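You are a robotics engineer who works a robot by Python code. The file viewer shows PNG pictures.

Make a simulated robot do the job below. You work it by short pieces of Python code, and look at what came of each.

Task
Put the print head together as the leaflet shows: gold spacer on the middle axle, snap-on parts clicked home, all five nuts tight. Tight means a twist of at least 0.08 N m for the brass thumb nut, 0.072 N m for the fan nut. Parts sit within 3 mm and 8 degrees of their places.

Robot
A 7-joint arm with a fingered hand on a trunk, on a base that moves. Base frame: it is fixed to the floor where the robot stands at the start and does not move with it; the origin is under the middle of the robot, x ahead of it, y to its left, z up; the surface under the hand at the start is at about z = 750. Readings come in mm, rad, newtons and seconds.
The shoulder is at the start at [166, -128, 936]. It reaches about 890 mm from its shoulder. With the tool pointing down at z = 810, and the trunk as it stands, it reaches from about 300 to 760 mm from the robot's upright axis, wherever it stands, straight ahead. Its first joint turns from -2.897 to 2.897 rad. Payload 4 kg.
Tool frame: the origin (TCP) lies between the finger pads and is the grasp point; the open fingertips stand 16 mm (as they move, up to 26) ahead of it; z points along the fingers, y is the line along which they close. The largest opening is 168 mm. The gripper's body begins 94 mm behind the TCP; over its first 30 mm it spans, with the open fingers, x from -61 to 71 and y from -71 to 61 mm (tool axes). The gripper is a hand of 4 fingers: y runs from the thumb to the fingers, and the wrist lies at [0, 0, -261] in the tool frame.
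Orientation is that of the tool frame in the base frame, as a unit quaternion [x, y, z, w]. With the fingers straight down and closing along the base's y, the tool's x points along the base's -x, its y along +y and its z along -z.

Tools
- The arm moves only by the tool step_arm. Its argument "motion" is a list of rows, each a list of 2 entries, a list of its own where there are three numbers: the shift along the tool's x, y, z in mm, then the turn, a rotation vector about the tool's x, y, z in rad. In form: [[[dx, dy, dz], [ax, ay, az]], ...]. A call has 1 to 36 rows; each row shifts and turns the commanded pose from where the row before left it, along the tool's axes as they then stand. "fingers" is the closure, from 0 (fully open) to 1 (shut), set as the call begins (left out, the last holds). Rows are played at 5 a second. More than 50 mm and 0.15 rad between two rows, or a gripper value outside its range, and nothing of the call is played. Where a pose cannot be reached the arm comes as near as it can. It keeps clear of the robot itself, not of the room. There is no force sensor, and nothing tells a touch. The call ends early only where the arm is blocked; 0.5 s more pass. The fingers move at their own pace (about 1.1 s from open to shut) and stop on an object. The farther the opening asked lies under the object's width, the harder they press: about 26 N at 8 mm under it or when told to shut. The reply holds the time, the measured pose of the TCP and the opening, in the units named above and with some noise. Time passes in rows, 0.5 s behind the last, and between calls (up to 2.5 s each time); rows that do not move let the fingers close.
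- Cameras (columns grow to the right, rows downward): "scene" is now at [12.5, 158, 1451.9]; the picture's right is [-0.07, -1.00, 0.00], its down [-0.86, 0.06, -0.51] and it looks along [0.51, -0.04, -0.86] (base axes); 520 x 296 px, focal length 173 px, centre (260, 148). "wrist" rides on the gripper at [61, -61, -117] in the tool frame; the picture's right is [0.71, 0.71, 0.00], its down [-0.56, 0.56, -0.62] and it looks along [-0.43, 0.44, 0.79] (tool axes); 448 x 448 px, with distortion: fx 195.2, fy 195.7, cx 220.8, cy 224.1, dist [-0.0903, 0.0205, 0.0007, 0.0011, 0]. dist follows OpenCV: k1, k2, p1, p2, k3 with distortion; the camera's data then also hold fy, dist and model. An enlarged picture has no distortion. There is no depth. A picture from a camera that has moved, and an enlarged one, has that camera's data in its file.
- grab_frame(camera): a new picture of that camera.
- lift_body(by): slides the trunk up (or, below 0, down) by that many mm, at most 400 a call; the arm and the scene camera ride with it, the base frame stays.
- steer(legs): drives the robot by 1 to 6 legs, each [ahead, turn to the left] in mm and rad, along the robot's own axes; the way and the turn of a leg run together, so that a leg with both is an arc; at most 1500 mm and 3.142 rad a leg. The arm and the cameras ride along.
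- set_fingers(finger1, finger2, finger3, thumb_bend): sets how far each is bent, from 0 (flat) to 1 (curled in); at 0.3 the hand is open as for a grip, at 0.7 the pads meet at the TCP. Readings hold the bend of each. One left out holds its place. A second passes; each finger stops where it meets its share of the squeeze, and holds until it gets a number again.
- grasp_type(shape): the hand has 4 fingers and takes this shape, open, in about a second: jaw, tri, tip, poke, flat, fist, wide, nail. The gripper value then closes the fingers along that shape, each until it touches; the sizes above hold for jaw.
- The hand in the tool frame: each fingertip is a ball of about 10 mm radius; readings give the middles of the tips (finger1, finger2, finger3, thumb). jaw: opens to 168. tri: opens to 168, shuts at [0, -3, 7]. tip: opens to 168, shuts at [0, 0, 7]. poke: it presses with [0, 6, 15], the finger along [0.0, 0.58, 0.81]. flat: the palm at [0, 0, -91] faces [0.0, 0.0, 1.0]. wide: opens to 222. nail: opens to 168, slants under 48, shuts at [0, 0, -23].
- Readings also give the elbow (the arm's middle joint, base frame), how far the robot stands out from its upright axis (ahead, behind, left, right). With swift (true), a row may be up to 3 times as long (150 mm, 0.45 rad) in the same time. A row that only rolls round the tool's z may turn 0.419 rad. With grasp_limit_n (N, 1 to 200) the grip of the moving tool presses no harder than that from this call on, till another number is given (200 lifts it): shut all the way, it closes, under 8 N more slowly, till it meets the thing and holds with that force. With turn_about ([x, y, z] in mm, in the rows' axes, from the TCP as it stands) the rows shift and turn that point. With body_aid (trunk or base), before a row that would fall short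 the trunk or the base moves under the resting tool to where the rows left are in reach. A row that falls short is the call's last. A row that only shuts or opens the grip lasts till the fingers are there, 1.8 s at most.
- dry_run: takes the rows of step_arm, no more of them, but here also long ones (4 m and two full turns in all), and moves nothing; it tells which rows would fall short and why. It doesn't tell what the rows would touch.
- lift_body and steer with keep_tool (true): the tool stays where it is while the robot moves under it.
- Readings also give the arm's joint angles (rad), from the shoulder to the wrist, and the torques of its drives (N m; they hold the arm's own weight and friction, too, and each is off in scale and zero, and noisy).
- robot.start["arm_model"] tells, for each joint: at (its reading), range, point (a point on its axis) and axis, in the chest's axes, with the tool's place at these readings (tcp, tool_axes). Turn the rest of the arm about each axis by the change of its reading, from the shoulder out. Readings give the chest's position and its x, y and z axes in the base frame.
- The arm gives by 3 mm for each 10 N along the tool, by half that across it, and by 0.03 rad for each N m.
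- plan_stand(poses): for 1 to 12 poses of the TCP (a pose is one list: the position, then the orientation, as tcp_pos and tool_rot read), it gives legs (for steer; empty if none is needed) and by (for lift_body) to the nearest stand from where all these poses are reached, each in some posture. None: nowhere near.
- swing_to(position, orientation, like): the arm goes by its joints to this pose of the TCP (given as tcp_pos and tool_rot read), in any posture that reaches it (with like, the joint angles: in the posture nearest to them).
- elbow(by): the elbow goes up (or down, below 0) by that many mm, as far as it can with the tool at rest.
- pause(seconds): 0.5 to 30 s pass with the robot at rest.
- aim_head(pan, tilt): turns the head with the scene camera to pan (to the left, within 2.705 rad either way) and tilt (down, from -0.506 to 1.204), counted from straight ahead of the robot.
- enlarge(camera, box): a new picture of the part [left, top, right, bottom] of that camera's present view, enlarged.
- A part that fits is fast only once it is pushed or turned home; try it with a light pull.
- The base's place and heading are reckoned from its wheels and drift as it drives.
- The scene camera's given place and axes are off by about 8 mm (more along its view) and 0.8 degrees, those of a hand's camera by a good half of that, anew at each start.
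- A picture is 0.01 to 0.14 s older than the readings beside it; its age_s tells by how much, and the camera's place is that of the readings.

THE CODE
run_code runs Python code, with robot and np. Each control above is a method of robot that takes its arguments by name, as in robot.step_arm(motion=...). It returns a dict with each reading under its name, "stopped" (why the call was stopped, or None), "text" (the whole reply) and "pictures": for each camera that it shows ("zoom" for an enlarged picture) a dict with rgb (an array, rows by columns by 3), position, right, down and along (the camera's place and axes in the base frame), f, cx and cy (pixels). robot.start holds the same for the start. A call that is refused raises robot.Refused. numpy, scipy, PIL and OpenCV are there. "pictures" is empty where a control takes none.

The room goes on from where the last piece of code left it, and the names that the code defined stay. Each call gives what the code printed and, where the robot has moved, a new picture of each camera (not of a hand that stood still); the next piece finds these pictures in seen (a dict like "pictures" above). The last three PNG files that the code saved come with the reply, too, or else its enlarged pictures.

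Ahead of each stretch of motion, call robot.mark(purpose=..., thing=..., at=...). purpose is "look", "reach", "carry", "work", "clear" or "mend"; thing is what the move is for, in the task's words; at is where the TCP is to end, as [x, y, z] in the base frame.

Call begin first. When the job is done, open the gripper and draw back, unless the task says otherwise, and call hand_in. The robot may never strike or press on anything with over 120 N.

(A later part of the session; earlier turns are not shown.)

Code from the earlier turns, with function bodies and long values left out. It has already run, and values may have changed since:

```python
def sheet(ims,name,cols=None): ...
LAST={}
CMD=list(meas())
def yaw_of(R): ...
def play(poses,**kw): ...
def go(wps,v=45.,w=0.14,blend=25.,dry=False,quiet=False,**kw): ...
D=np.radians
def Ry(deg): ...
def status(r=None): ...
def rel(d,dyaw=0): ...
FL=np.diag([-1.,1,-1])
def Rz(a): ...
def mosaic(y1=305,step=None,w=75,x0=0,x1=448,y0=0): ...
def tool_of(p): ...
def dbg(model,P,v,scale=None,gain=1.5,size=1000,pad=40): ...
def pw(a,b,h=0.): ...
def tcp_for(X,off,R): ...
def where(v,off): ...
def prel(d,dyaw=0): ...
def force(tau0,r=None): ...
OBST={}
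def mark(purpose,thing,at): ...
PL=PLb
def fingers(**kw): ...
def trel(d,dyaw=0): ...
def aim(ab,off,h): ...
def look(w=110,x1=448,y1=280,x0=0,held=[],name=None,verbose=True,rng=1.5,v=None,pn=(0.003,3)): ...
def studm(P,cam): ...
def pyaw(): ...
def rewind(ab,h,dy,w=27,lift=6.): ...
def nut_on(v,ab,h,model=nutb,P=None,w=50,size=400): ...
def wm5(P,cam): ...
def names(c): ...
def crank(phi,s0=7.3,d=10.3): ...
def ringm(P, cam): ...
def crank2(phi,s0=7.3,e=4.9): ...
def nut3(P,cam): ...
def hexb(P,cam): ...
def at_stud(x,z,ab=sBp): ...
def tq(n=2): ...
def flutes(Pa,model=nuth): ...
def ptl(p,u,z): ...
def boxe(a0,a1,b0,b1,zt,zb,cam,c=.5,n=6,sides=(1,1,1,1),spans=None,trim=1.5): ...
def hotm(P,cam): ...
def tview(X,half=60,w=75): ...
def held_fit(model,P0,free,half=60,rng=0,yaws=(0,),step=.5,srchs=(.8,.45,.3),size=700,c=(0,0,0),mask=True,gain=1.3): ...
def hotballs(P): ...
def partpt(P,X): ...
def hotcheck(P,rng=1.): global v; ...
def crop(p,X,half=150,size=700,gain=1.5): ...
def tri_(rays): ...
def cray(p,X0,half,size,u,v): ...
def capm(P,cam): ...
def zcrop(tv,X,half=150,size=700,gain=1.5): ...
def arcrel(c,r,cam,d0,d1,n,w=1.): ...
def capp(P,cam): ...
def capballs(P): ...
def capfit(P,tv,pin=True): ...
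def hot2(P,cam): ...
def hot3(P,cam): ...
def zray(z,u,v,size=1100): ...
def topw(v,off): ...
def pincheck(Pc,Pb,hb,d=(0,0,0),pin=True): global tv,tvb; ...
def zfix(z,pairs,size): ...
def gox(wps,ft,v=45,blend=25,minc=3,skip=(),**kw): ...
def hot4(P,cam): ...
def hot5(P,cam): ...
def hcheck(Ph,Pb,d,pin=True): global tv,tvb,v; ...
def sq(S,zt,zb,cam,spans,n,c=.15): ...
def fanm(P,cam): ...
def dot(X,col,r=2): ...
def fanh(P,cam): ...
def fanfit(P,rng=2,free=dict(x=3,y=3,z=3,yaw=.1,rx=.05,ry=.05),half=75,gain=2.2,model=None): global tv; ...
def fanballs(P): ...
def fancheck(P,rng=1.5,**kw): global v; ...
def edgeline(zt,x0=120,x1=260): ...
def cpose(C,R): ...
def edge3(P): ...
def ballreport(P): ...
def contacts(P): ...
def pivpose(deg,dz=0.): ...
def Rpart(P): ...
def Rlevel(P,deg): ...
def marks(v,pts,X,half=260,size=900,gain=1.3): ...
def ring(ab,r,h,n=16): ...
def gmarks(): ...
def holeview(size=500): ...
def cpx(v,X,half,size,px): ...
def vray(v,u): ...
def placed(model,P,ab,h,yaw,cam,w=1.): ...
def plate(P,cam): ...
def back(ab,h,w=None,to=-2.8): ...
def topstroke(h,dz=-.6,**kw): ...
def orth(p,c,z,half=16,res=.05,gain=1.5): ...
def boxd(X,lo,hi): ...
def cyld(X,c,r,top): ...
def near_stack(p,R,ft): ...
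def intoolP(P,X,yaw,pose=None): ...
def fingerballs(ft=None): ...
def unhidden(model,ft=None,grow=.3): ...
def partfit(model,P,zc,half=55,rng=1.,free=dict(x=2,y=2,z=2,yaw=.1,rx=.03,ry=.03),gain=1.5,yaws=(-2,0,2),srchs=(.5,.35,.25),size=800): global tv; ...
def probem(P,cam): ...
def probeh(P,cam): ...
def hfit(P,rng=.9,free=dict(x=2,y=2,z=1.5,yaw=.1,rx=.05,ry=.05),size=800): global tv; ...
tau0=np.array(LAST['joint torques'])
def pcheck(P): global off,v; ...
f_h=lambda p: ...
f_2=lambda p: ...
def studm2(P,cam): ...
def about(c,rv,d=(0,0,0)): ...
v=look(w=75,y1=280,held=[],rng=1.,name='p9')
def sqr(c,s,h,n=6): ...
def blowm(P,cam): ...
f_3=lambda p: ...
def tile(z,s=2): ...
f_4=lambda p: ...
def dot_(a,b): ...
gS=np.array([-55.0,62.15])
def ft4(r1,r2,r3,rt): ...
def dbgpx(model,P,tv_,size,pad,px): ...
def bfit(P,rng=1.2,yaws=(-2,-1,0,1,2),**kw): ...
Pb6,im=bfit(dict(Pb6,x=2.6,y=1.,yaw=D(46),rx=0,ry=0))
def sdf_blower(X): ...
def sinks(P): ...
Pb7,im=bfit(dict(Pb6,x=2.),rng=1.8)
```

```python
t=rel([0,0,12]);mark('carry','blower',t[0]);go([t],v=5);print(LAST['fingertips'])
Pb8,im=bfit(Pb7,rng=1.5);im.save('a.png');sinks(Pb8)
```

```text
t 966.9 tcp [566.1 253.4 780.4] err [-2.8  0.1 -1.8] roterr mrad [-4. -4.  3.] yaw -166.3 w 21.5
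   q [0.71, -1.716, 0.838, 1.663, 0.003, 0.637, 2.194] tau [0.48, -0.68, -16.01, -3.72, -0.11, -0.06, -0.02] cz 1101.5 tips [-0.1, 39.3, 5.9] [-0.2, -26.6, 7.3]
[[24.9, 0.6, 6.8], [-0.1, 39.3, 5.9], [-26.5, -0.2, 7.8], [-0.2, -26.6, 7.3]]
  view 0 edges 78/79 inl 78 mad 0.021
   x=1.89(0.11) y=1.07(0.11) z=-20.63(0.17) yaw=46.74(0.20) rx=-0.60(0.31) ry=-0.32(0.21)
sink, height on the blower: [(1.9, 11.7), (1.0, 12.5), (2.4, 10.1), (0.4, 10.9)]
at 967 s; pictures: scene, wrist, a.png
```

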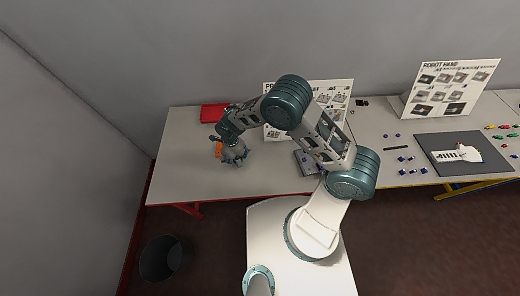

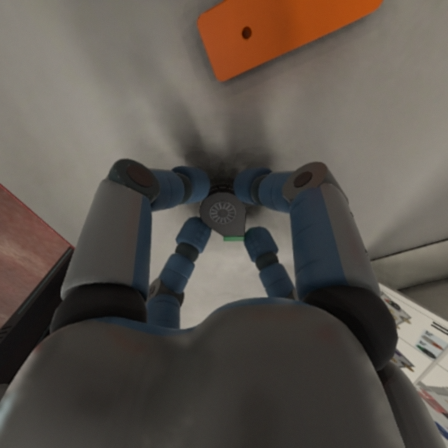

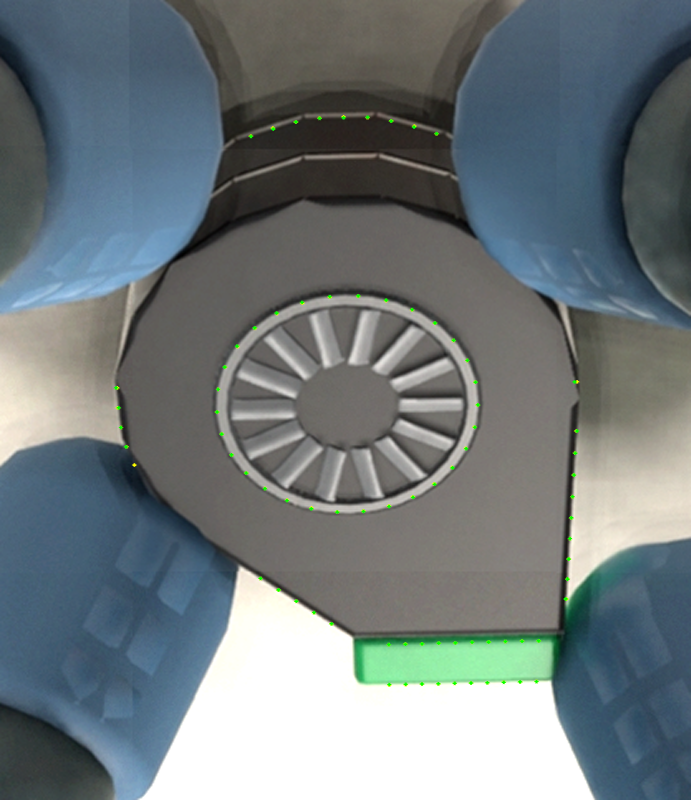

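```python
OBST.pop('blower',None)
off=partpt(Pb8,(0,0,0));Rg=Rlevel(Pb8,180);EST=np.array([-.8,1.2,-1.2])
pg=tcp_for(pw(*gS,12.5),off,Rg)-EST;print(pg,np.degrees(yaw_of(Rg)-PL['yaw']),near_stack(tcp_for(pw(*gS,0),off,Rg),Rg,LAST['fingertips']),near_stack(pg+EST,Rg,LAST['fingertips']))
wps=[(np.array([545,205,803.]),Ry(186)),(np.array([465,10,826.]),Ry(146)),(pg+[-1,14,13],Rg),(pg,Rg)]
mark('carry','blower',pg)
r=gox(wps,LAST['fingertips'],v=36,w=.149,blend=15,minc=0,skip=('sink',))
def bcheck(P,rng=1.):
    global v,off
    P,im=bfit(P);print(LAST['fingertips'],'F',force(tau0).round(1));sinks(P)
    v=look(w=90,y1=280,held=[(partpt(P,X_),r_) for X_,r_ in(((0,0,7),22),((22,9,7),14))],rng=rng)
    off=partpt(P,(0,0,0));Rw=Rz(PL['yaw']).T@tool_of(v)[1]@FL@Rpart(P)
    print('foot-stud',(where(v,off)-[*gS,0]).round(2),'tilt deg',np.degrees(Rw[:2,2]).round(1),'yaw',np.degrees(np.arctan2(Rw[1,0],Rw[0,0])).round(1))
    sheet([im,dbg(plate,PL,v,size=900)],'a.png');return P
if r:
    tau0=np.array(LAST['joint torques']);TR=np.array([.8,1.6,-.2]);Pb9=bcheck(Pb8,1.5);ES=[tool_of(v)[0]-CMD[0]]
```

```text
[445.013 -80.588 808.25 ] 133.2626519429236 {'guard': 1.9, 'sink': 0.9, 'sB': 0.1, 'block': 5.8, 'heater': 3.9, 'plate': 0.0} {'guard': 2.4, 'sink': 7.6, 'sB': 1.4, 'heater': 7.8}
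clear {'ik': (-0.0, 32), 'arm-leaf': (230.2, 1), 'hand-leaf': (120.9, 10), 'wall': (355.2, 0), 'table': (13.8, 0), 'sB': (1.3, 32), 'heater': (7.1, 32)} q [ 1.5  -1.75  0.42  2.37  0.01  0.35  2.43]
t 969.8 tcp [443.8 -81.5 808.8] err [-1.2 -0.9  0.6] roterr mrad [-4. -3. -0.] yaw 136.5 w 21.3
   q [1.513, -1.759, 0.435, 2.365, 0.016, 0.333, 2.429] tau [0.39, -0.4, -10.09, -2.15, 0.1, -0.23, -0.07] cz 1105.0 tips [-0.1, 39.3, 5.9] [-0.2, -26.6, 7.3]
  view 0 edges 79/79 inl 71 mad 0.035
   x=1.65(0.13) y=0.88(0.11) z=-20.35(0.19) yaw=46.33(0.21) rx=-0.97(0.38) ry=0.11(0.24)
[[24.9, 0.6, 6.8], [-0.1, 39.3, 5.9], [-26.5, -0.2, 7.8], [-0.2, -26.6, 7.3]] F [0. 0. 0.]
sink, height on the blower: [(2.2, 11.4), (0.9, 12.6), (2.2, 9.9), (0.5, 10.3)]
view 0 edges 62/201 inl 62 mad 0.009 d [ 0.1 -0.6 -0.7] [-1.26 -1.55  0.44] sd [0.49 0.38 0.25] | starts [62, 37, 50, 21, 50]
  tool in plate [-52.76  60.72  34.3 ] tilt mrad [  8.6 -13.4] yaw 133.28 true-read [ 0.7  1.1 -0.6] true-CMD [-0.5  0.2 -0. ]
foot-stud [ 0.64 -1.11 13.92] tilt deg [-0.6 -0.2] yaw 179.6
at 970 s; pictures: scene, wrist, a.png
```

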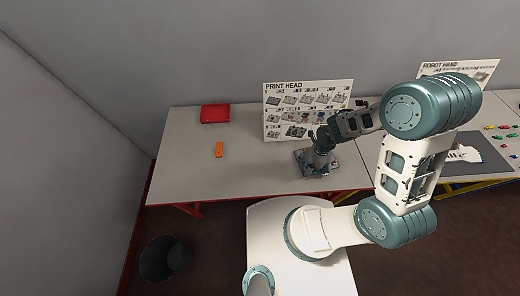

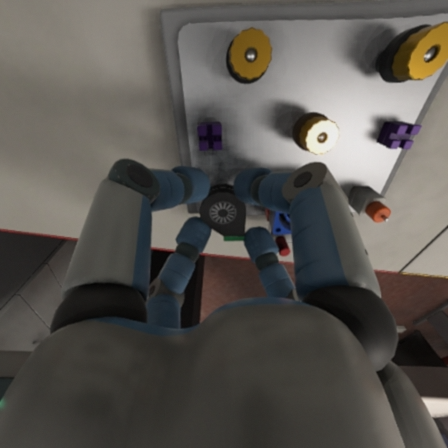

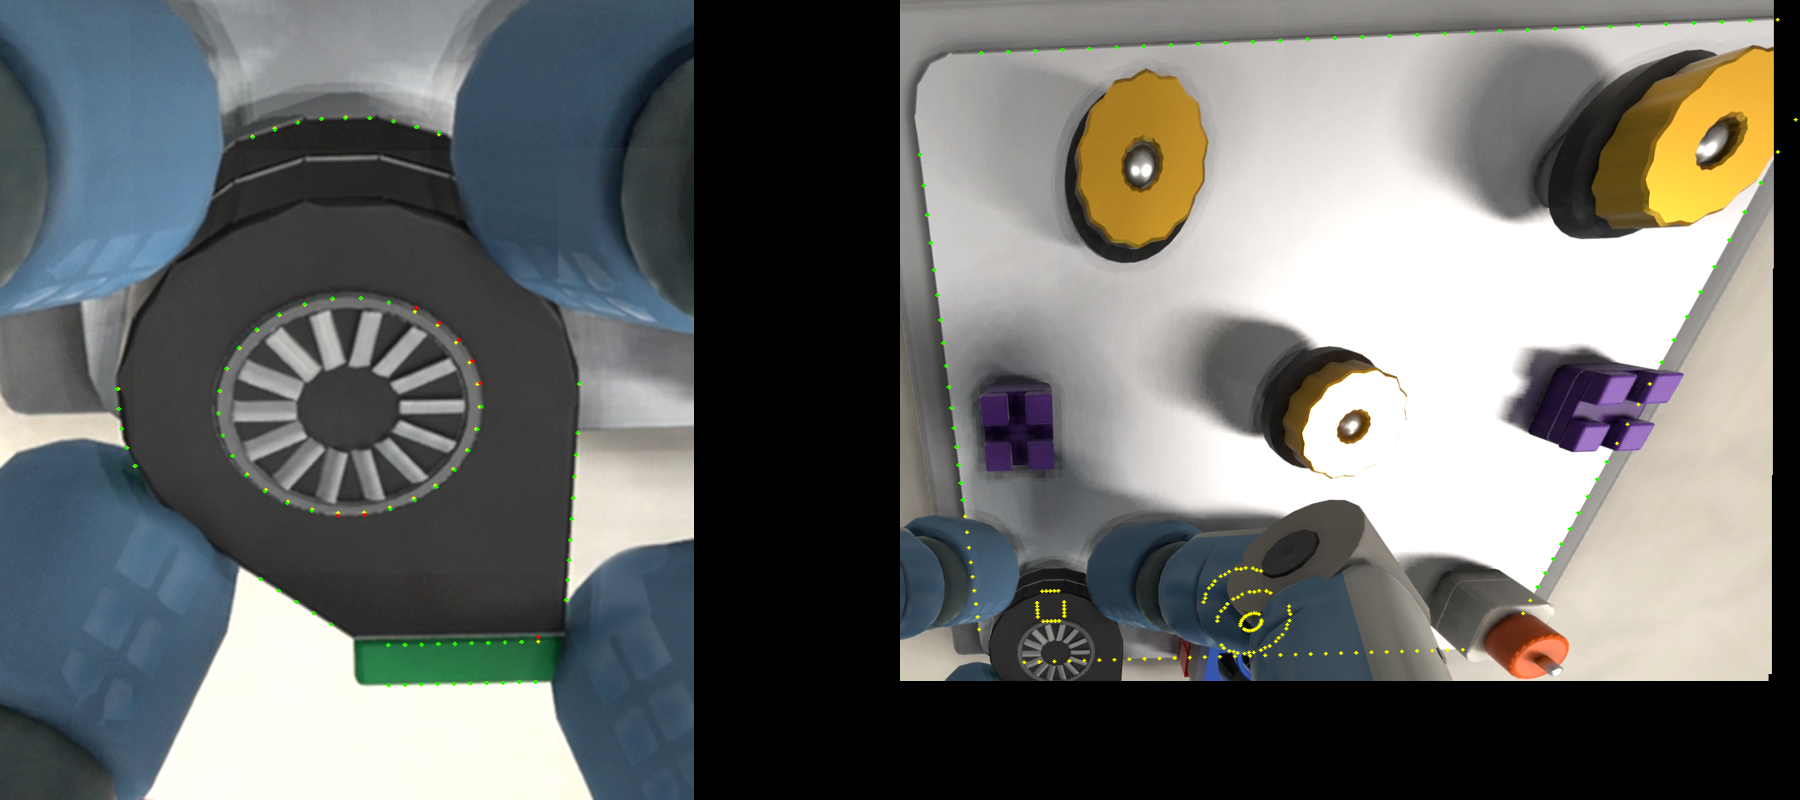

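```python
EST=np.array([-.6,.5,-.4]);Rtrue=Rz(D(.8))@tool_of(v)[1];off=(off+partpt(Pb8,(0,0,0)))/2
t=(aim(gS,off,8.5)[0],Rz(D(.8))@CMD[1]);mark('carry','blower',t[0]);go([(t[0]+[0,0,3],t[1]),t],v=3,blend=1);tau0=np.array(LAST['joint torques'])
Pb10=bcheck(Pb9);ES.append(tool_of(v)[0]-CMD[0]);print(ES)
```

```text
t 970.7 tcp [442.9 -80.4 802.5] err [-1.7 -0.6 -0.8] roterr mrad [-5. -0.  0.] yaw 137.3 w 21.3
   q [1.51, -1.761, 0.454, 2.368, 0.016, 0.312, 2.421] tau [0.62, -1.2, -10.4, -2.2, -0.04, -0.19, -0.06] cz 1105.0 tips [-0.1, 39.3, 5.9] [-0.2, -26.6, 7.3]
  view 0 edges 79/79 inl 74 mad 0.038
   x=1.62(0.13) y=0.86(0.12) z=-20.30(0.19) yaw=46.39(0.22) rx=-0.90(0.37) ry=0.15(0.24)
[[24.9, 0.6, 6.8], [-0.1, 39.3, 5.9], [-26.5, -0.2, 7.8], [-0.2, -26.6, 7.3]] F [0. 0. 0.]
sink, height on the blower: [(2.2, 11.3), (0.9, 12.5), (2.2, 9.8), (0.5, 10.3)]
view 0 edges 62/200 inl 60 mad 0.008 d [ 1.3 -0.5 -1.1] [-1.45 -1.25 -0.66] sd [0.47 0.4  0.25] | starts [60, 60, 54, 60, 60]
  tool in plate [-53.63  62.04  28.76] tilt mrad [  8.5 -14. ] yaw 134.10 true-read [0.7 1.3 0.2] true-CMD [-1.   0.7 -0.7]
foot-stud [-0.21  0.17  8.44] tilt deg [-0.6 -0.1] yaw -179.5
[array([-0.464,  0.215, -0.047]), array([-0.995,  0.693, -0.652])]
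at 971 s; pictures: scene, wrist, a.png
```

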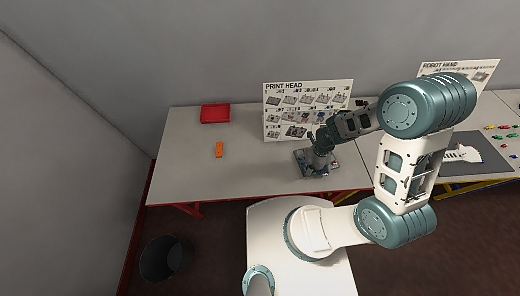

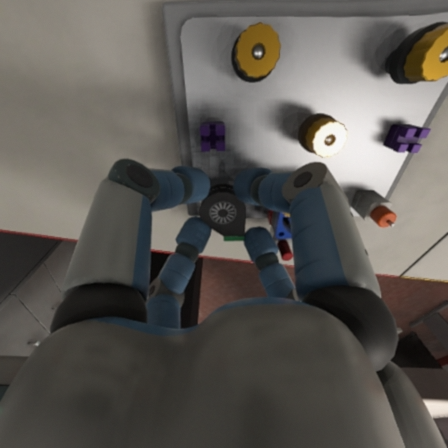

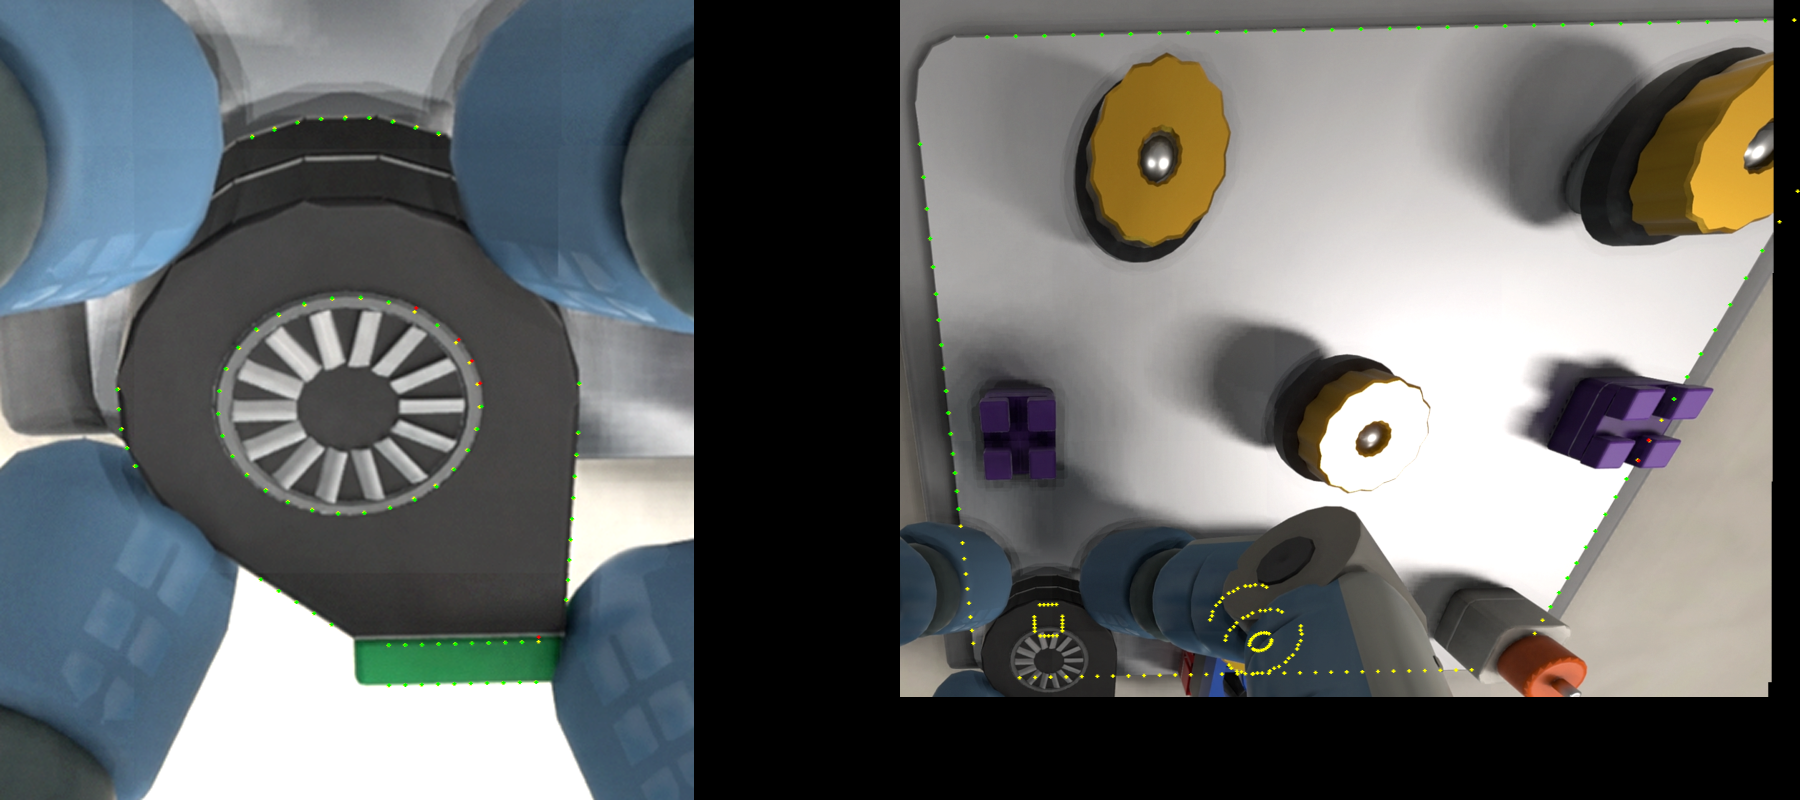

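```python
EST=np.array([-.75,.5,-.4]);Rtrue=tool_of(v)[1];off=np.array([1.7,.92,-20.4])
ps=[aim(gS,off,h) for h in (7.4,6.6,5.8,5,4.2,3.4,2.6,1.8,1.2)];mark('carry','blower',ps[-1][0]);status(play(ps))
Pb11=bcheck(Pb10)
```

```text
t 972.8 tcp [443.7 -80.5 795.5] err [-1.  -0.7 -0.4] roterr mrad [-5. -0.  0.] yaw 137.3 w 21.3
   q [1.506, -1.756, 0.483, 2.363, 0.016, 0.288, 2.421] tau [-0.3, -0.26, -9.91, -2.23, 0.0, -0.17, -0.04] cz 1105.0 tips [-0.1, 39.3, 5.9] [-0.2, -26.6, 7.3]
  view 0 edges 80/80 inl 77 mad 0.041
   x=1.70(0.12) y=0.83(0.11) z=-19.83(0.18) yaw=46.44(0.21) rx=-1.33(0.35) ry=0.37(0.23)
[[24.9, 0.6, 6.8], [-0.1, 39.3, 5.9], [-26.5, -0.2, 7.8], [-0.2, -26.6, 7.3]] F [ 0.2 -0.1 -1.6]
sink, height on the blower: [(2.1, 10.9), (1.0, 12.3), (2.3, 9.3), (0.4, 9.6)]
view 0 edges 57/200 inl 55 mad 0.018 d [ 0.7 -0.9 -0.8] [-1.57 -0.69 -0.3 ] sd [0.45 0.41 0.25] | starts [55, 55, 55, 55, 55]
  tool in plate [-53.11  61.61  21.38] tilt mrad [  8.3 -13.8] yaw 134.08 true-read [ 0.5  1.  -0.2] true-CMD [-0.5  0.3 -0.6]
foot-stud [ 0.28 -0.17  1.53] tilt deg [-0.8 -0.5] yaw -179.5
at 973 s; pictures: scene, wrist, a.png
```

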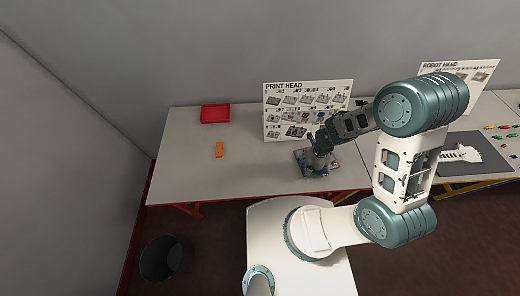

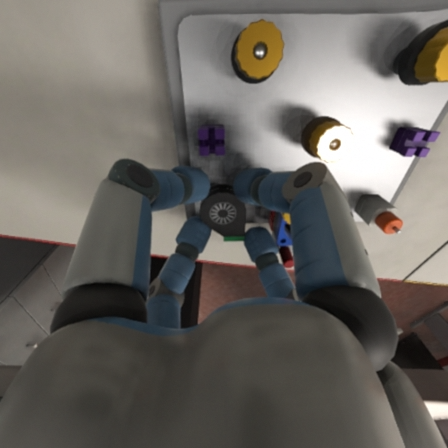

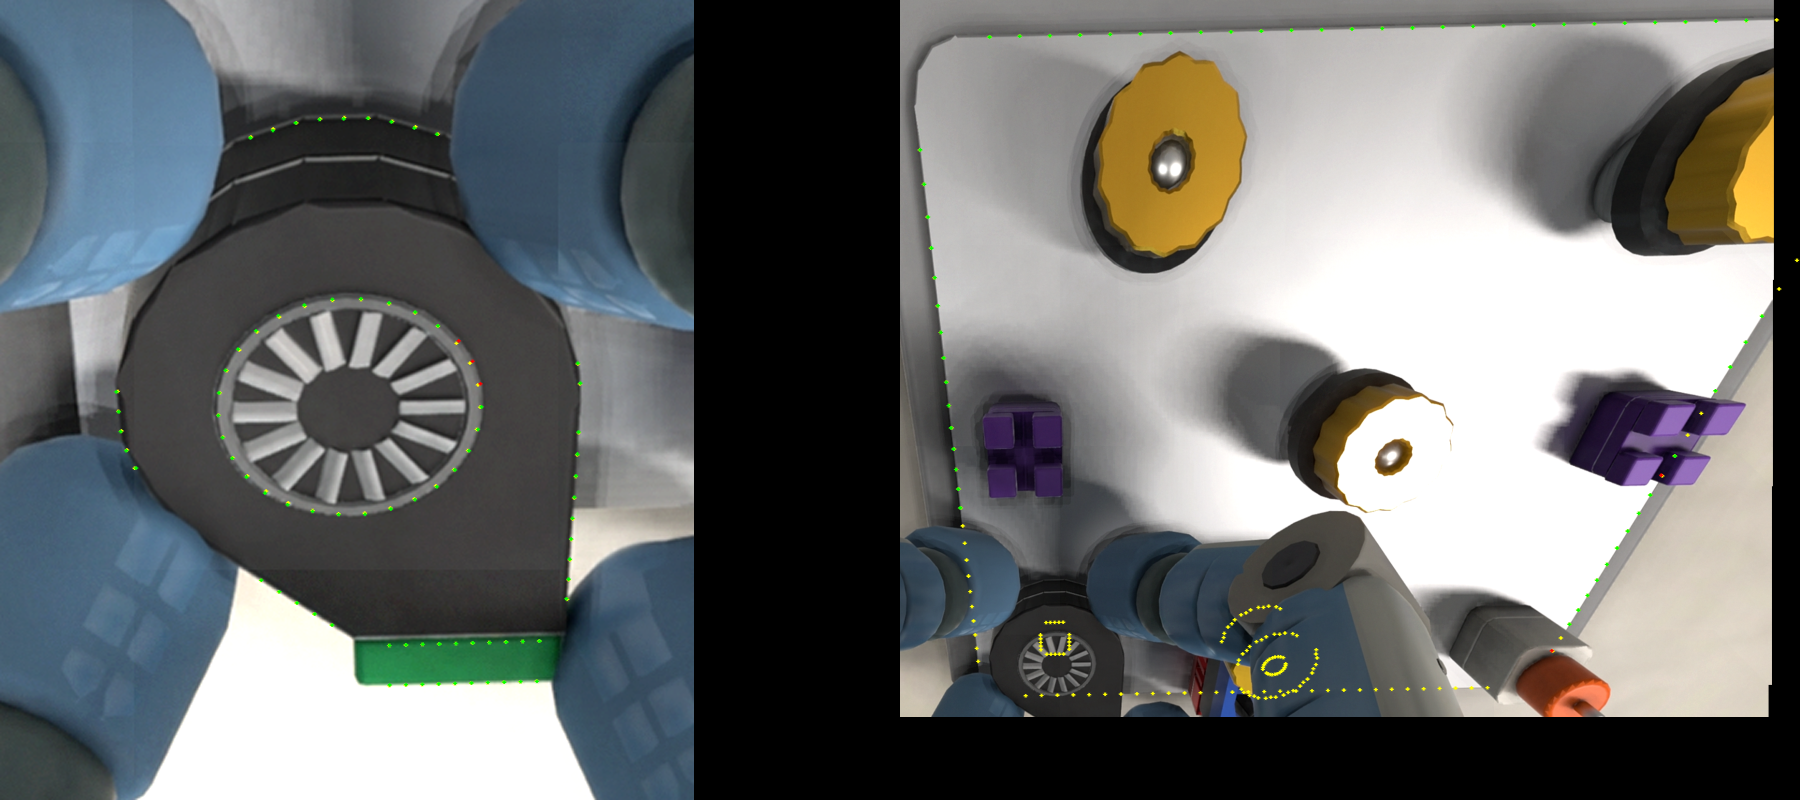

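```python
mark('work','blower',CMD[0]+[0,0,-5.3])
play([prel([-.2,.15,-.8])],grasp_limit_n=17)
fingers(finger1=.665,finger3=.675)
status(play([rel([0,0,-z]) for z in (1,2,3,3.8,4.5)]))
Pb12=bcheck(Pb11)
```

```text
t 974.4 bend [0.62, 0.56, 0.61, 0.62] tips [[24.6, 0.6, 10.4], [-0.1, 39.3, 5.9], [-25.8, 0.6, 10.8], [-0.2, -26.6, 7.3]] w 21.7 shape fingers
t 975.5 tcp [442.9 -80.9 794.7] err [-1.6 -1.3  4.1] roterr mrad [-1. -0.  1.] yaw 137.3 w 21.7
   q [1.504, -1.752, 0.485, 2.361, 0.012, 0.291, 2.417] tau [-0.53, -0.53, -5.28, -1.12, -0.29, -0.64, -0.01] cz 1104.2 tips [-0.4, 39.1, 7.1] [-0.2, -26.6, 7.3]
  view 0 edges 76/76 inl 69 mad 0.050
   x=1.06(0.13) y=0.75(0.12) z=-21.04(0.19) yaw=46.13(0.25) rx=-1.29(0.41) ry=0.16(0.23)
[[24.6, 0.6, 10.4], [-0.4, 39.1, 7.1], [-25.7, -0.5, 8.6], [-0.2, -26.6, 7.3]] F [  2.    0.7 -20.4]
sink, height on the blower: [(3.1, 8.6), (1.6, 12.2), (2.4, 9.7), (0.6, 10.9)]
view 0 edges 57/200 inl 56 mad 0.015 d [ 0.  -0.3 -1.4] [-1.73 -0.59 -0.42] sd [0.45 0.41 0.25] | starts [56, 56, 56, 56, 56]
  tool in plate [-53.46  62.22  21.66] tilt mrad [  6.7 -10.1] yaw 134.19 true-read [0.9 2.  0.9] true-CMD [-0.7  0.7  4.9]
foot-stud [0.4  0.1  0.62] tilt deg [-0.5 -0.7] yaw -179.7
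at 976 s; pictures: scene, wrist, a.png
```

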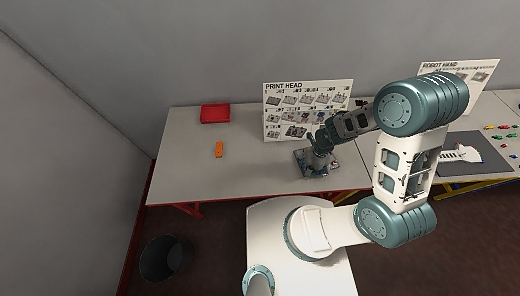

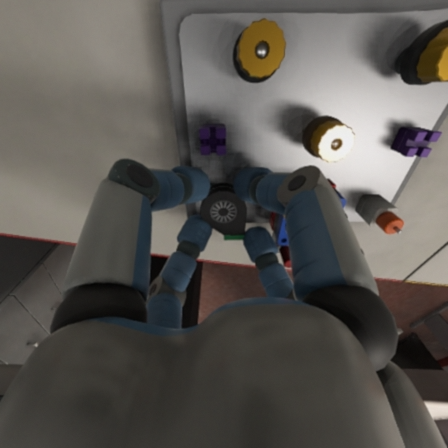

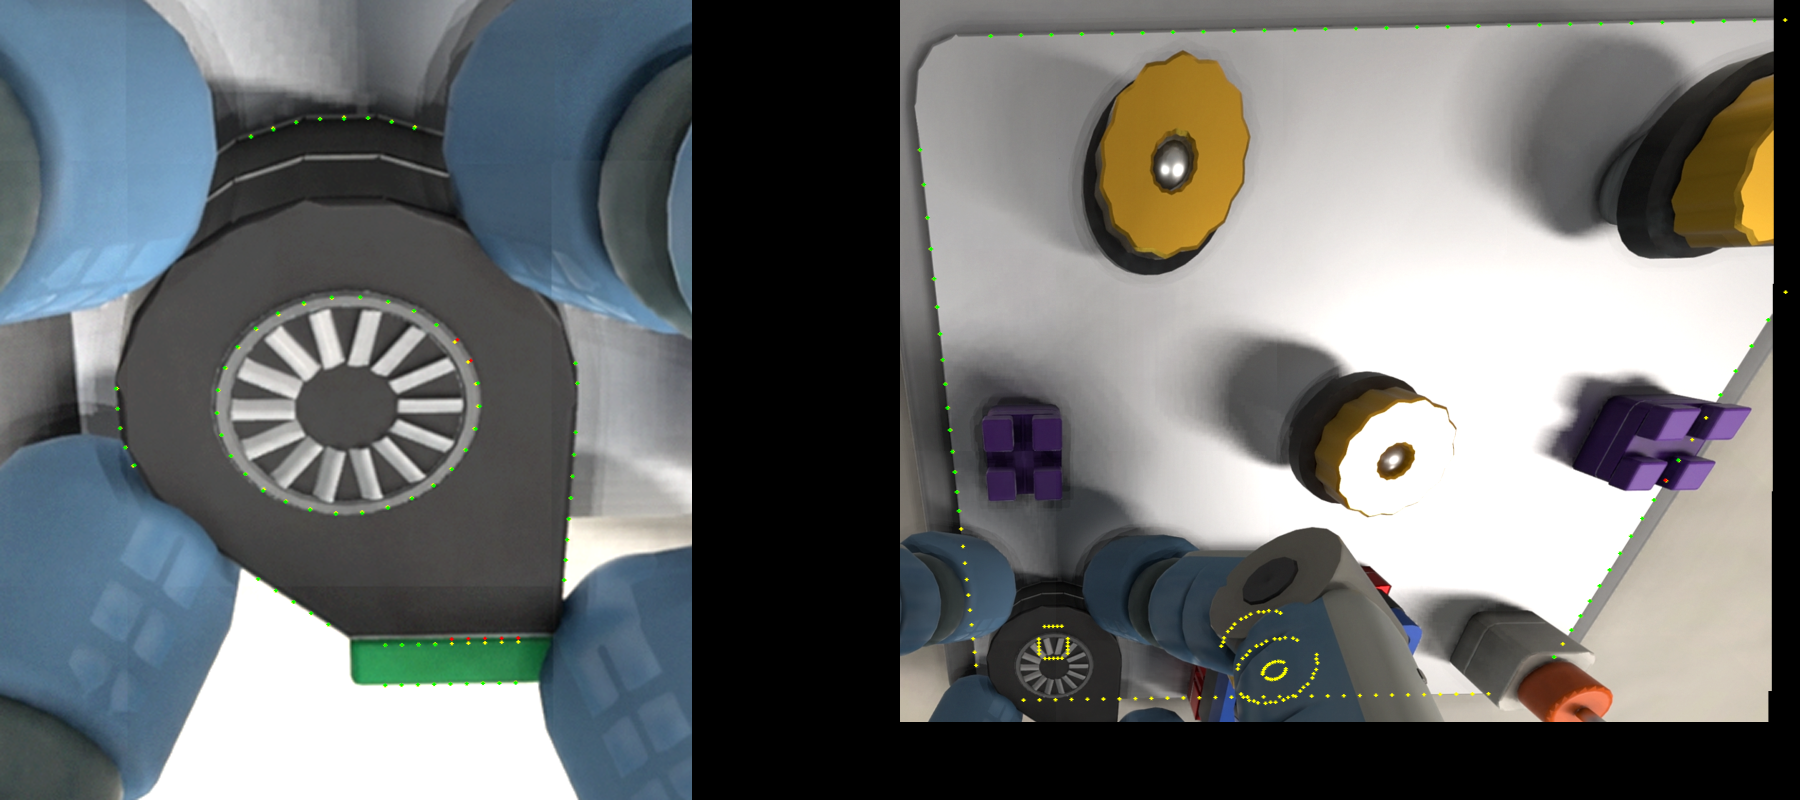

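```python
status(play([rel([0,0,z]) for z in (2.5,5,6.8,8.)]))
Pb13=bcheck(Pb12)
```

```text
t 976.6 tcp [443.3 -80.9 796.5] err [-1.2 -1.3 -2.1] roterr mrad [-4. -3.  3.] yaw 137.4 w 21.3
   q [1.501, -1.754, 0.475, 2.365, 0.016, 0.295, 2.423] tau [0.28, -0.92, -10.9, -2.11, -0.46, -0.21, -0.02] cz 1103.8 tips [-0.4, 39.1, 7.1] [-0.2, -26.6, 7.3]
  view 0 edges 76/76 inl 68 mad 0.057
   x=1.89(0.14) y=1.23(0.12) z=-22.66(0.20) yaw=46.15(0.26) rx=-1.54(0.41) ry=0.20(0.25)
[[24.6, 0.6, 10.4], [-0.4, 39.1, 7.1], [-26.6, -0.2, 10.7], [-0.2, -26.6, 7.3]] F [-0.2  1.2  1.3]
sink, height on the blower: [(2.3, 10.3), (1.4, 14.0), (2.3, 9.1), (-0.0, 12.4)]
view 0 edges 56/200 inl 56 mad 0.016 d [ 0.7 -1.2 -0.3] [-1.28 -0.9  -0.93] sd [0.46 0.42 0.25] | starts [56, 56, 56, 56, 56]
  tool in plate [-52.64  62.05  23.25] tilt mrad [  8.5 -13. ] yaw 134.14 true-read [1.3 1.9 0.7] true-CMD [ 0.1  0.6 -1.5]
foot-stud [0.35 0.1  0.57] tilt deg [-0.7 -0.8] yaw -179.7
at 977 s; pictures: scene, wrist, a.png
```

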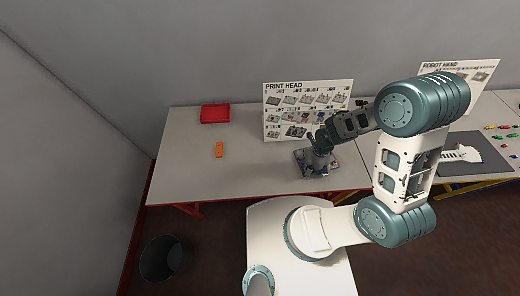

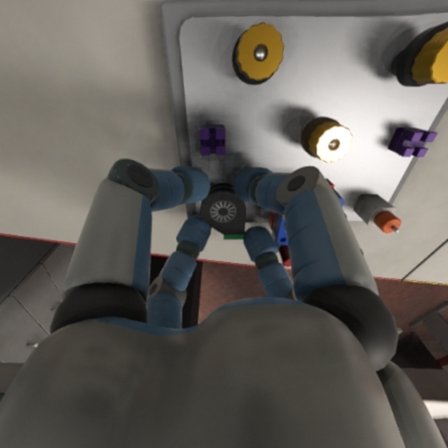

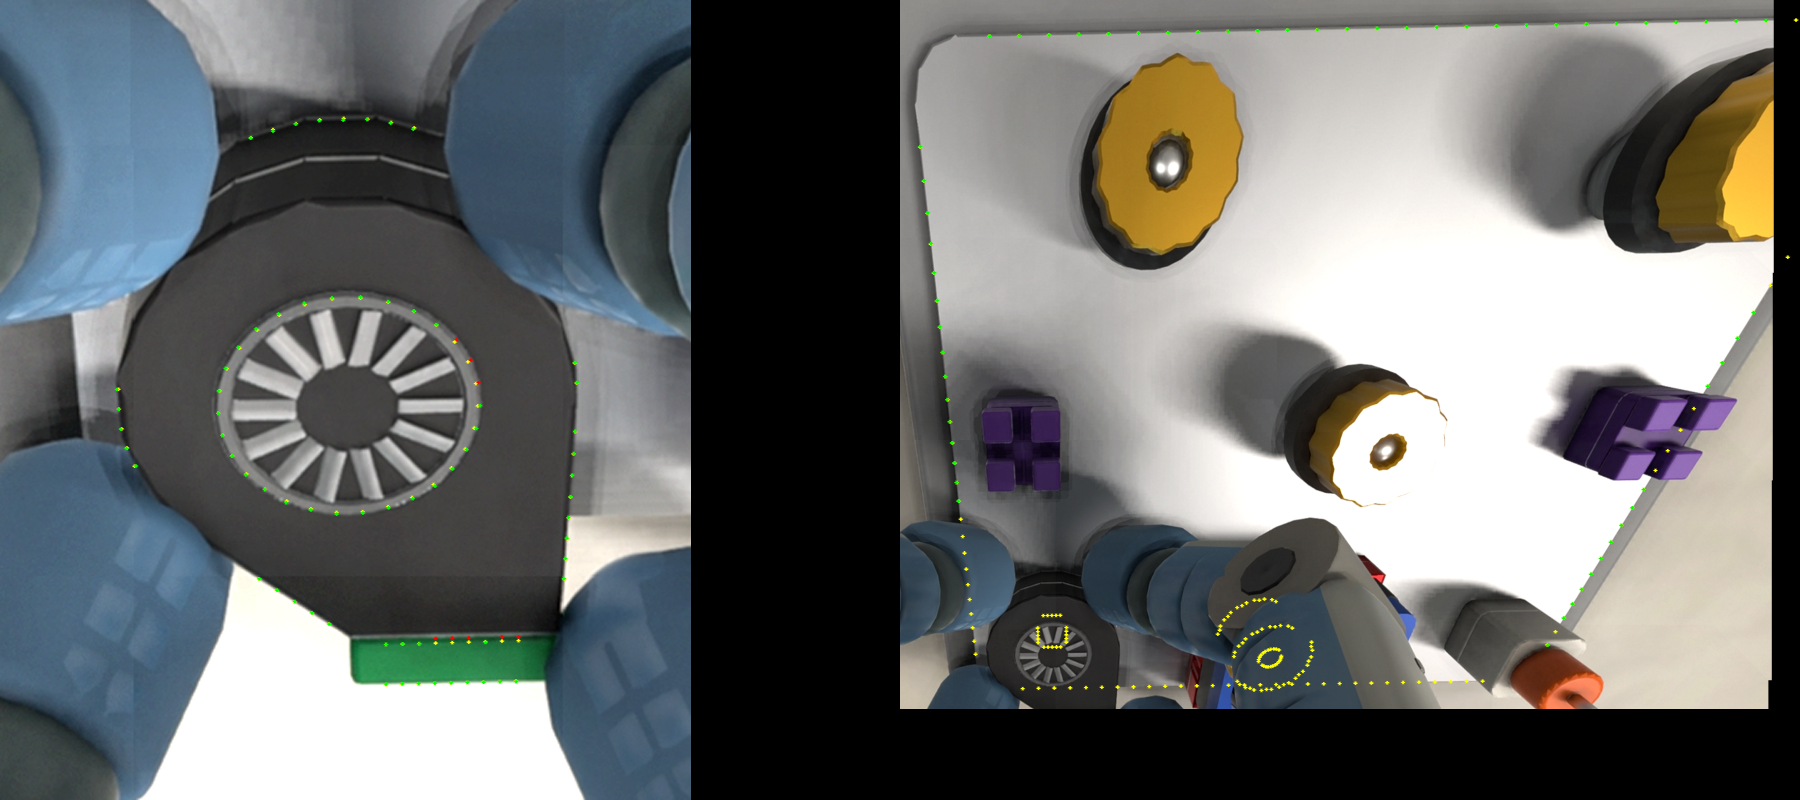

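```python
import inspect
mark('work','blower (light pull to check the click)',CMD[0]+[0,0,2.5])
play([rel([0,0,1.25]),rel([0,0,2.5]),rel([0,0,2.5])])
status()
Pb14=bcheck(Pb13)
```

```text
t 977.4 tcp [445.  -79.7 797.5] err [ 0.5 -0.1 -3.6] roterr mrad [-4. -3.  3.] yaw 137.4 w 21.4
   q [1.499, -1.754, 0.468, 2.367, 0.016, 0.3, 2.424] tau [0.42, -0.38, -11.34, -2.42, -0.43, -0.06, -0.08] cz 1103.9 tips [-0.4, 39.1, 7.1] [-0.2, -26.6, 7.3]
  view 0 edges 76/76 inl 74 mad 0.051
   x=1.76(0.13) y=1.64(0.12) z=-24.50(0.19) yaw=46.17(0.24) rx=-1.32(0.39) ry=0.17(0.26)
[[24.6, 0.6, 10.4], [-0.4, 39.1, 7.1], [-26.6, -0.2, 10.7], [-0.2, -26.6, 7.3]] F [-0.6  1.   4. ]
sink, height on the blower: [(2.4, 12.1), (1.8, 15.7), (2.1, 11.0), (-0.4, 14.3)]
view 0 edges 60/200 inl 59 mad 0.020 d [ 0.2 -1.4 -0.4] [-1.25 -0.41 -0.51] sd [0.46 0.41 0.25] | starts [59, 59, 59, 59, 59]
  tool in plate [-52.48  62.41  25.06] tilt mrad [  9.2 -13.3] yaw 134.15 true-read [-0.3  1.   1.5] true-CMD [ 0.3  1.  -2.2]
foot-stud [0.33 0.06 0.53] tilt deg [-0.7 -0.6] yaw -179.7
at 977 s; pictures: scene, wrist, a.png
```

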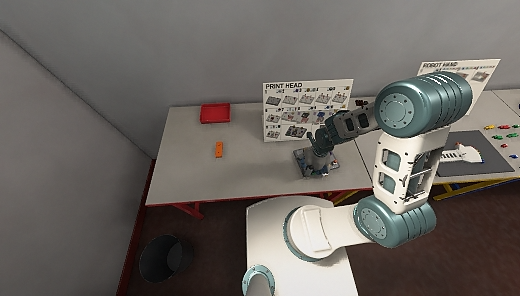

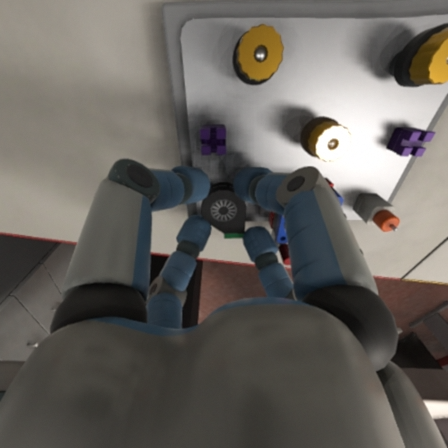

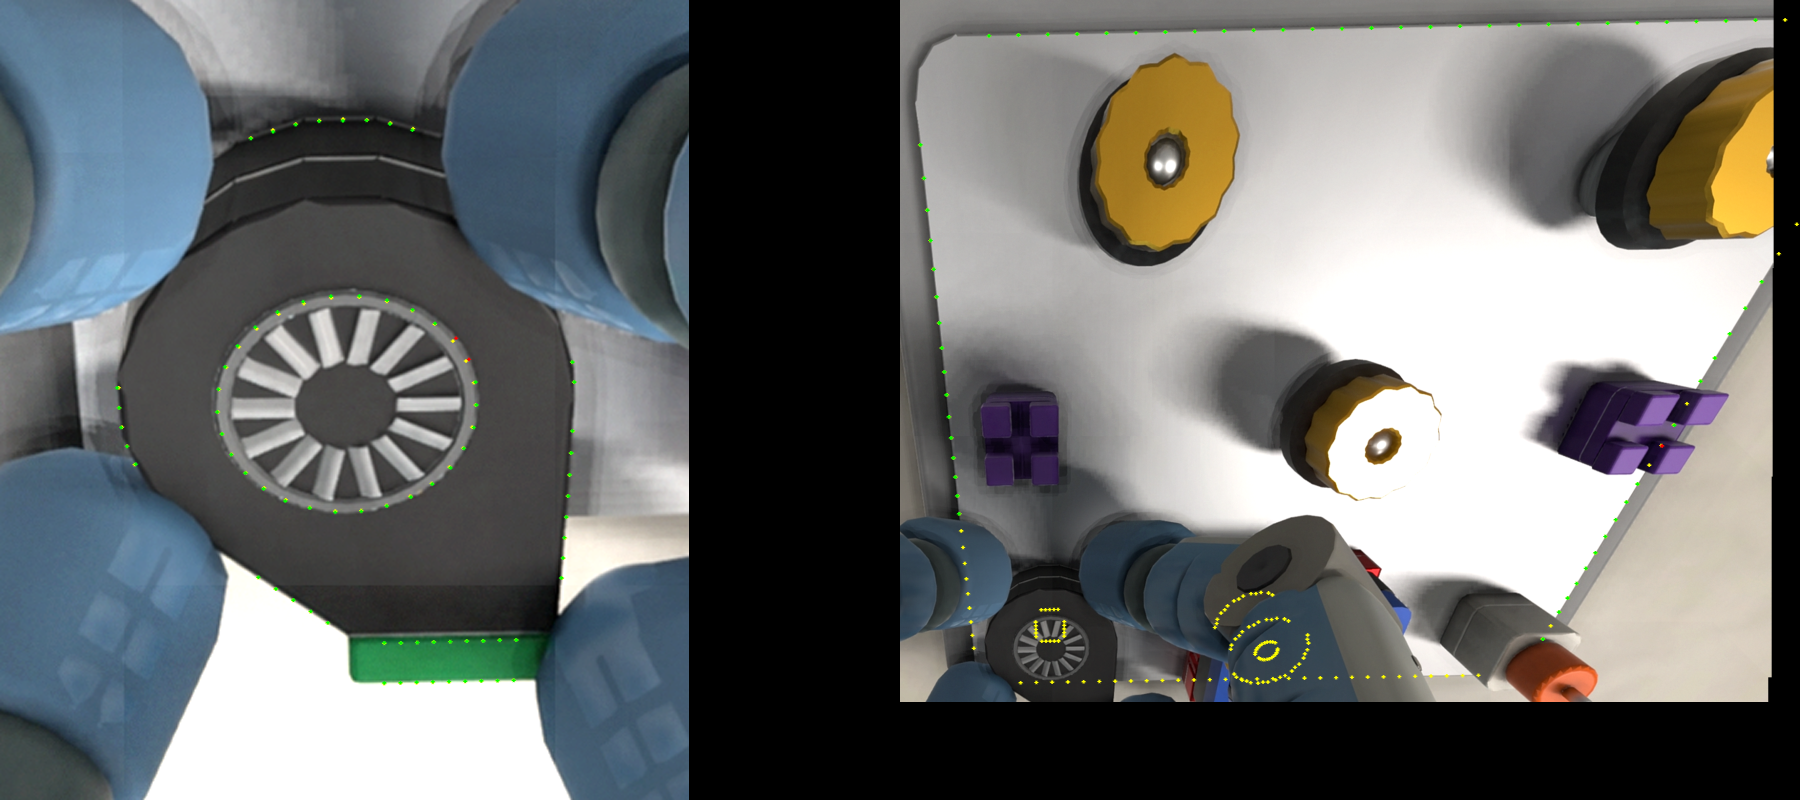

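```python
mark('clear','blower',CMD[0]+[0,0,60])
r=fingers(finger1=0.605,finger2=0.548,finger3=0.60,thumb_bend=0.60)
status();print(force(tau0).round(1))
```

```text
t 978.4 bend [0.61, 0.54, 0.61, 0.6] tips [[28.0, 0.6, 9.3], [0.4, 43.0, 7.2], [-26.6, -0.2, 10.7], [0.1, -29.3, 7.3]] w 26.2 shape fingers
t 978.4 tcp [443.7 -79.7 799.4] err [-0.8 -0.1 -1.7] roterr mrad [-4. -3.  0.] yaw 137.3 w 26.2
   q [1.501, -1.754, 0.466, 2.368, 0.016, 0.302, 2.424] tau [0.1, -0.36, -10.62, -2.55, 0.16, -0.17, -0.04] cz 1103.9 tips [0.4, 43.0, 7.2] [0.1, -29.3, 7.3]
[ 0.2 -0.6  1.1]
at 978 s; pictures: scene, wrist
```

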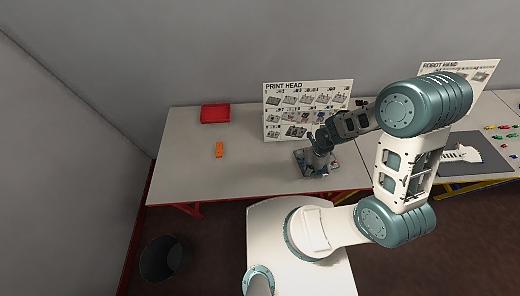

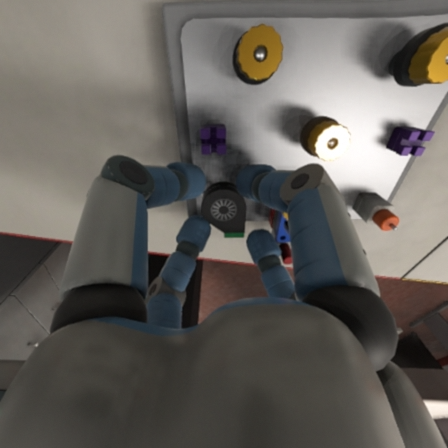

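```python
r=fingers(finger3=0.575)
status();print(force(tau0).round(1))
if r['fingertips'][2][0]<-29:
    play([rel([0,0,z]) for z in (4,10,18,28,40,54,66)])
    status();print(force(tau0).round(1))
```

```text
t 979.7 bend [0.59, 0.54, 0.57, 0.6] tips [[30.4, 0.0, 6.6], [0.4, 43.0, 7.2], [-36.1, -0.2, 6.7], [0.1, -29.3, 7.3]] w 28.7 shape fingers
t 979.7 tcp [443.8 -79.9 799.4] err [-0.7 -0.3 -1.7] roterr mrad [-4. -3.  0.] yaw 137.3 w 28.7
   q [1.501, -1.754, 0.466, 2.368, 0.016, 0.302, 2.424] tau [0.11, -0.49, -10.56, -2.49, -0.01, -0.14, -0.02] cz 1103.9 tips [0.4, 43.0, 7.2] [0.1, -29.3, 7.3]
[-0.  -0.1  1. ]
t 981.7 tcp [443.  -78.1 867.1] err [-1.5  1.5 -0. ] roterr mrad [-4. -3.  0.] yaw 137.3 w 28.4
   q [1.496, -1.752, 0.211, 2.386, 0.017, 0.538, 2.421] tau [0.07, -0.69, -9.13, -3.36, -0.03, -0.06, -0.02] cz 1103.9 tips [0.4, 43.0, 7.2] [0.1, -29.3, 7.3]
[ 0.2 -0.  -0.2]
at 982 s; pictures: scene, wrist
```

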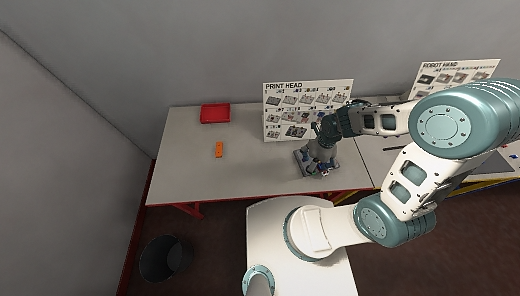

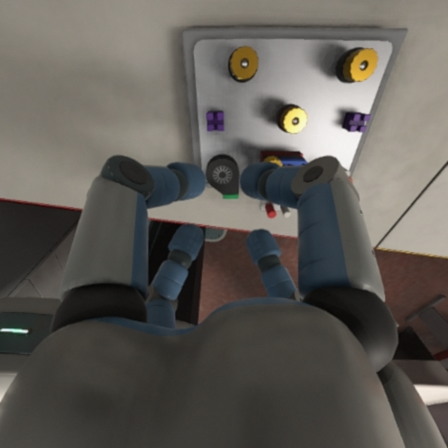

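```python
a=robot.enlarge(camera='wrist',box=[180,130,280,230])['pictures']['zoom']['rgb']
b=robot.enlarge(camera='scene',box=[260,76,356,144])['pictures']['zoom']['rgb']
from PIL import Image
Image.fromarray(a).save('a.png');Image.fromarray(b).save('b.png');print(a.shape,b.shape)
import glob;print(sorted(glob.glob('*.png'))[:200])
```

```text
(448, 448, 3) (296, 520, 3)
['a.png', 'b.png', 'brass1.png', 'c.png', 'd.png', 'e.png', 'f.png', 'g.png', 'h.png', 'leaf.png', 'tray.png', 'ynut1.png', 'z.png']
at 982 s; pictures: a.png, b.png
```

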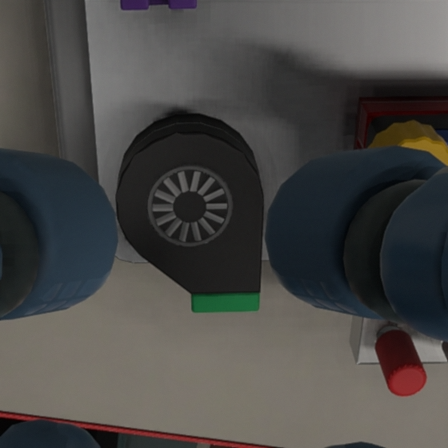

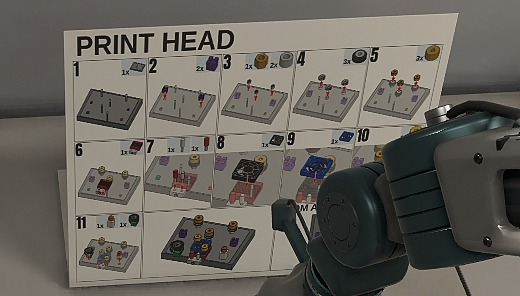

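View leaf.png

```text
The path leaf.png is not an absolute path, it should start with `/`. Maybe you meant /leaf.png?
```

```python
import os;print(os.getcwd());im=Image.open('leaf.png');print(im.size);im.save('c.png')
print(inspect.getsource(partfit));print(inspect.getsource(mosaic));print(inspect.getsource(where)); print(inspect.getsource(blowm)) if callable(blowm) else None
```

```text
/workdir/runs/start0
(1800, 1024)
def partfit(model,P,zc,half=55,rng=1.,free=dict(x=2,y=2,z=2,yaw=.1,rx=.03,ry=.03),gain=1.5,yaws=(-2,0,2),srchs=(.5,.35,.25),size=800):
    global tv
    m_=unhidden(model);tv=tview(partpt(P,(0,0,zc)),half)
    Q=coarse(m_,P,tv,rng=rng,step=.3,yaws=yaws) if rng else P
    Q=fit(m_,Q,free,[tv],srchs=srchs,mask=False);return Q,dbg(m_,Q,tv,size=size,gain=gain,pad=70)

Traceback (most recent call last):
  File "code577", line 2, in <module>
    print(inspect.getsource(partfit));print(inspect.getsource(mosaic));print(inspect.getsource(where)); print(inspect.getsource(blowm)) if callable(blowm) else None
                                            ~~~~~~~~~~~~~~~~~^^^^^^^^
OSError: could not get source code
at 982 s; pictures: c.png
```

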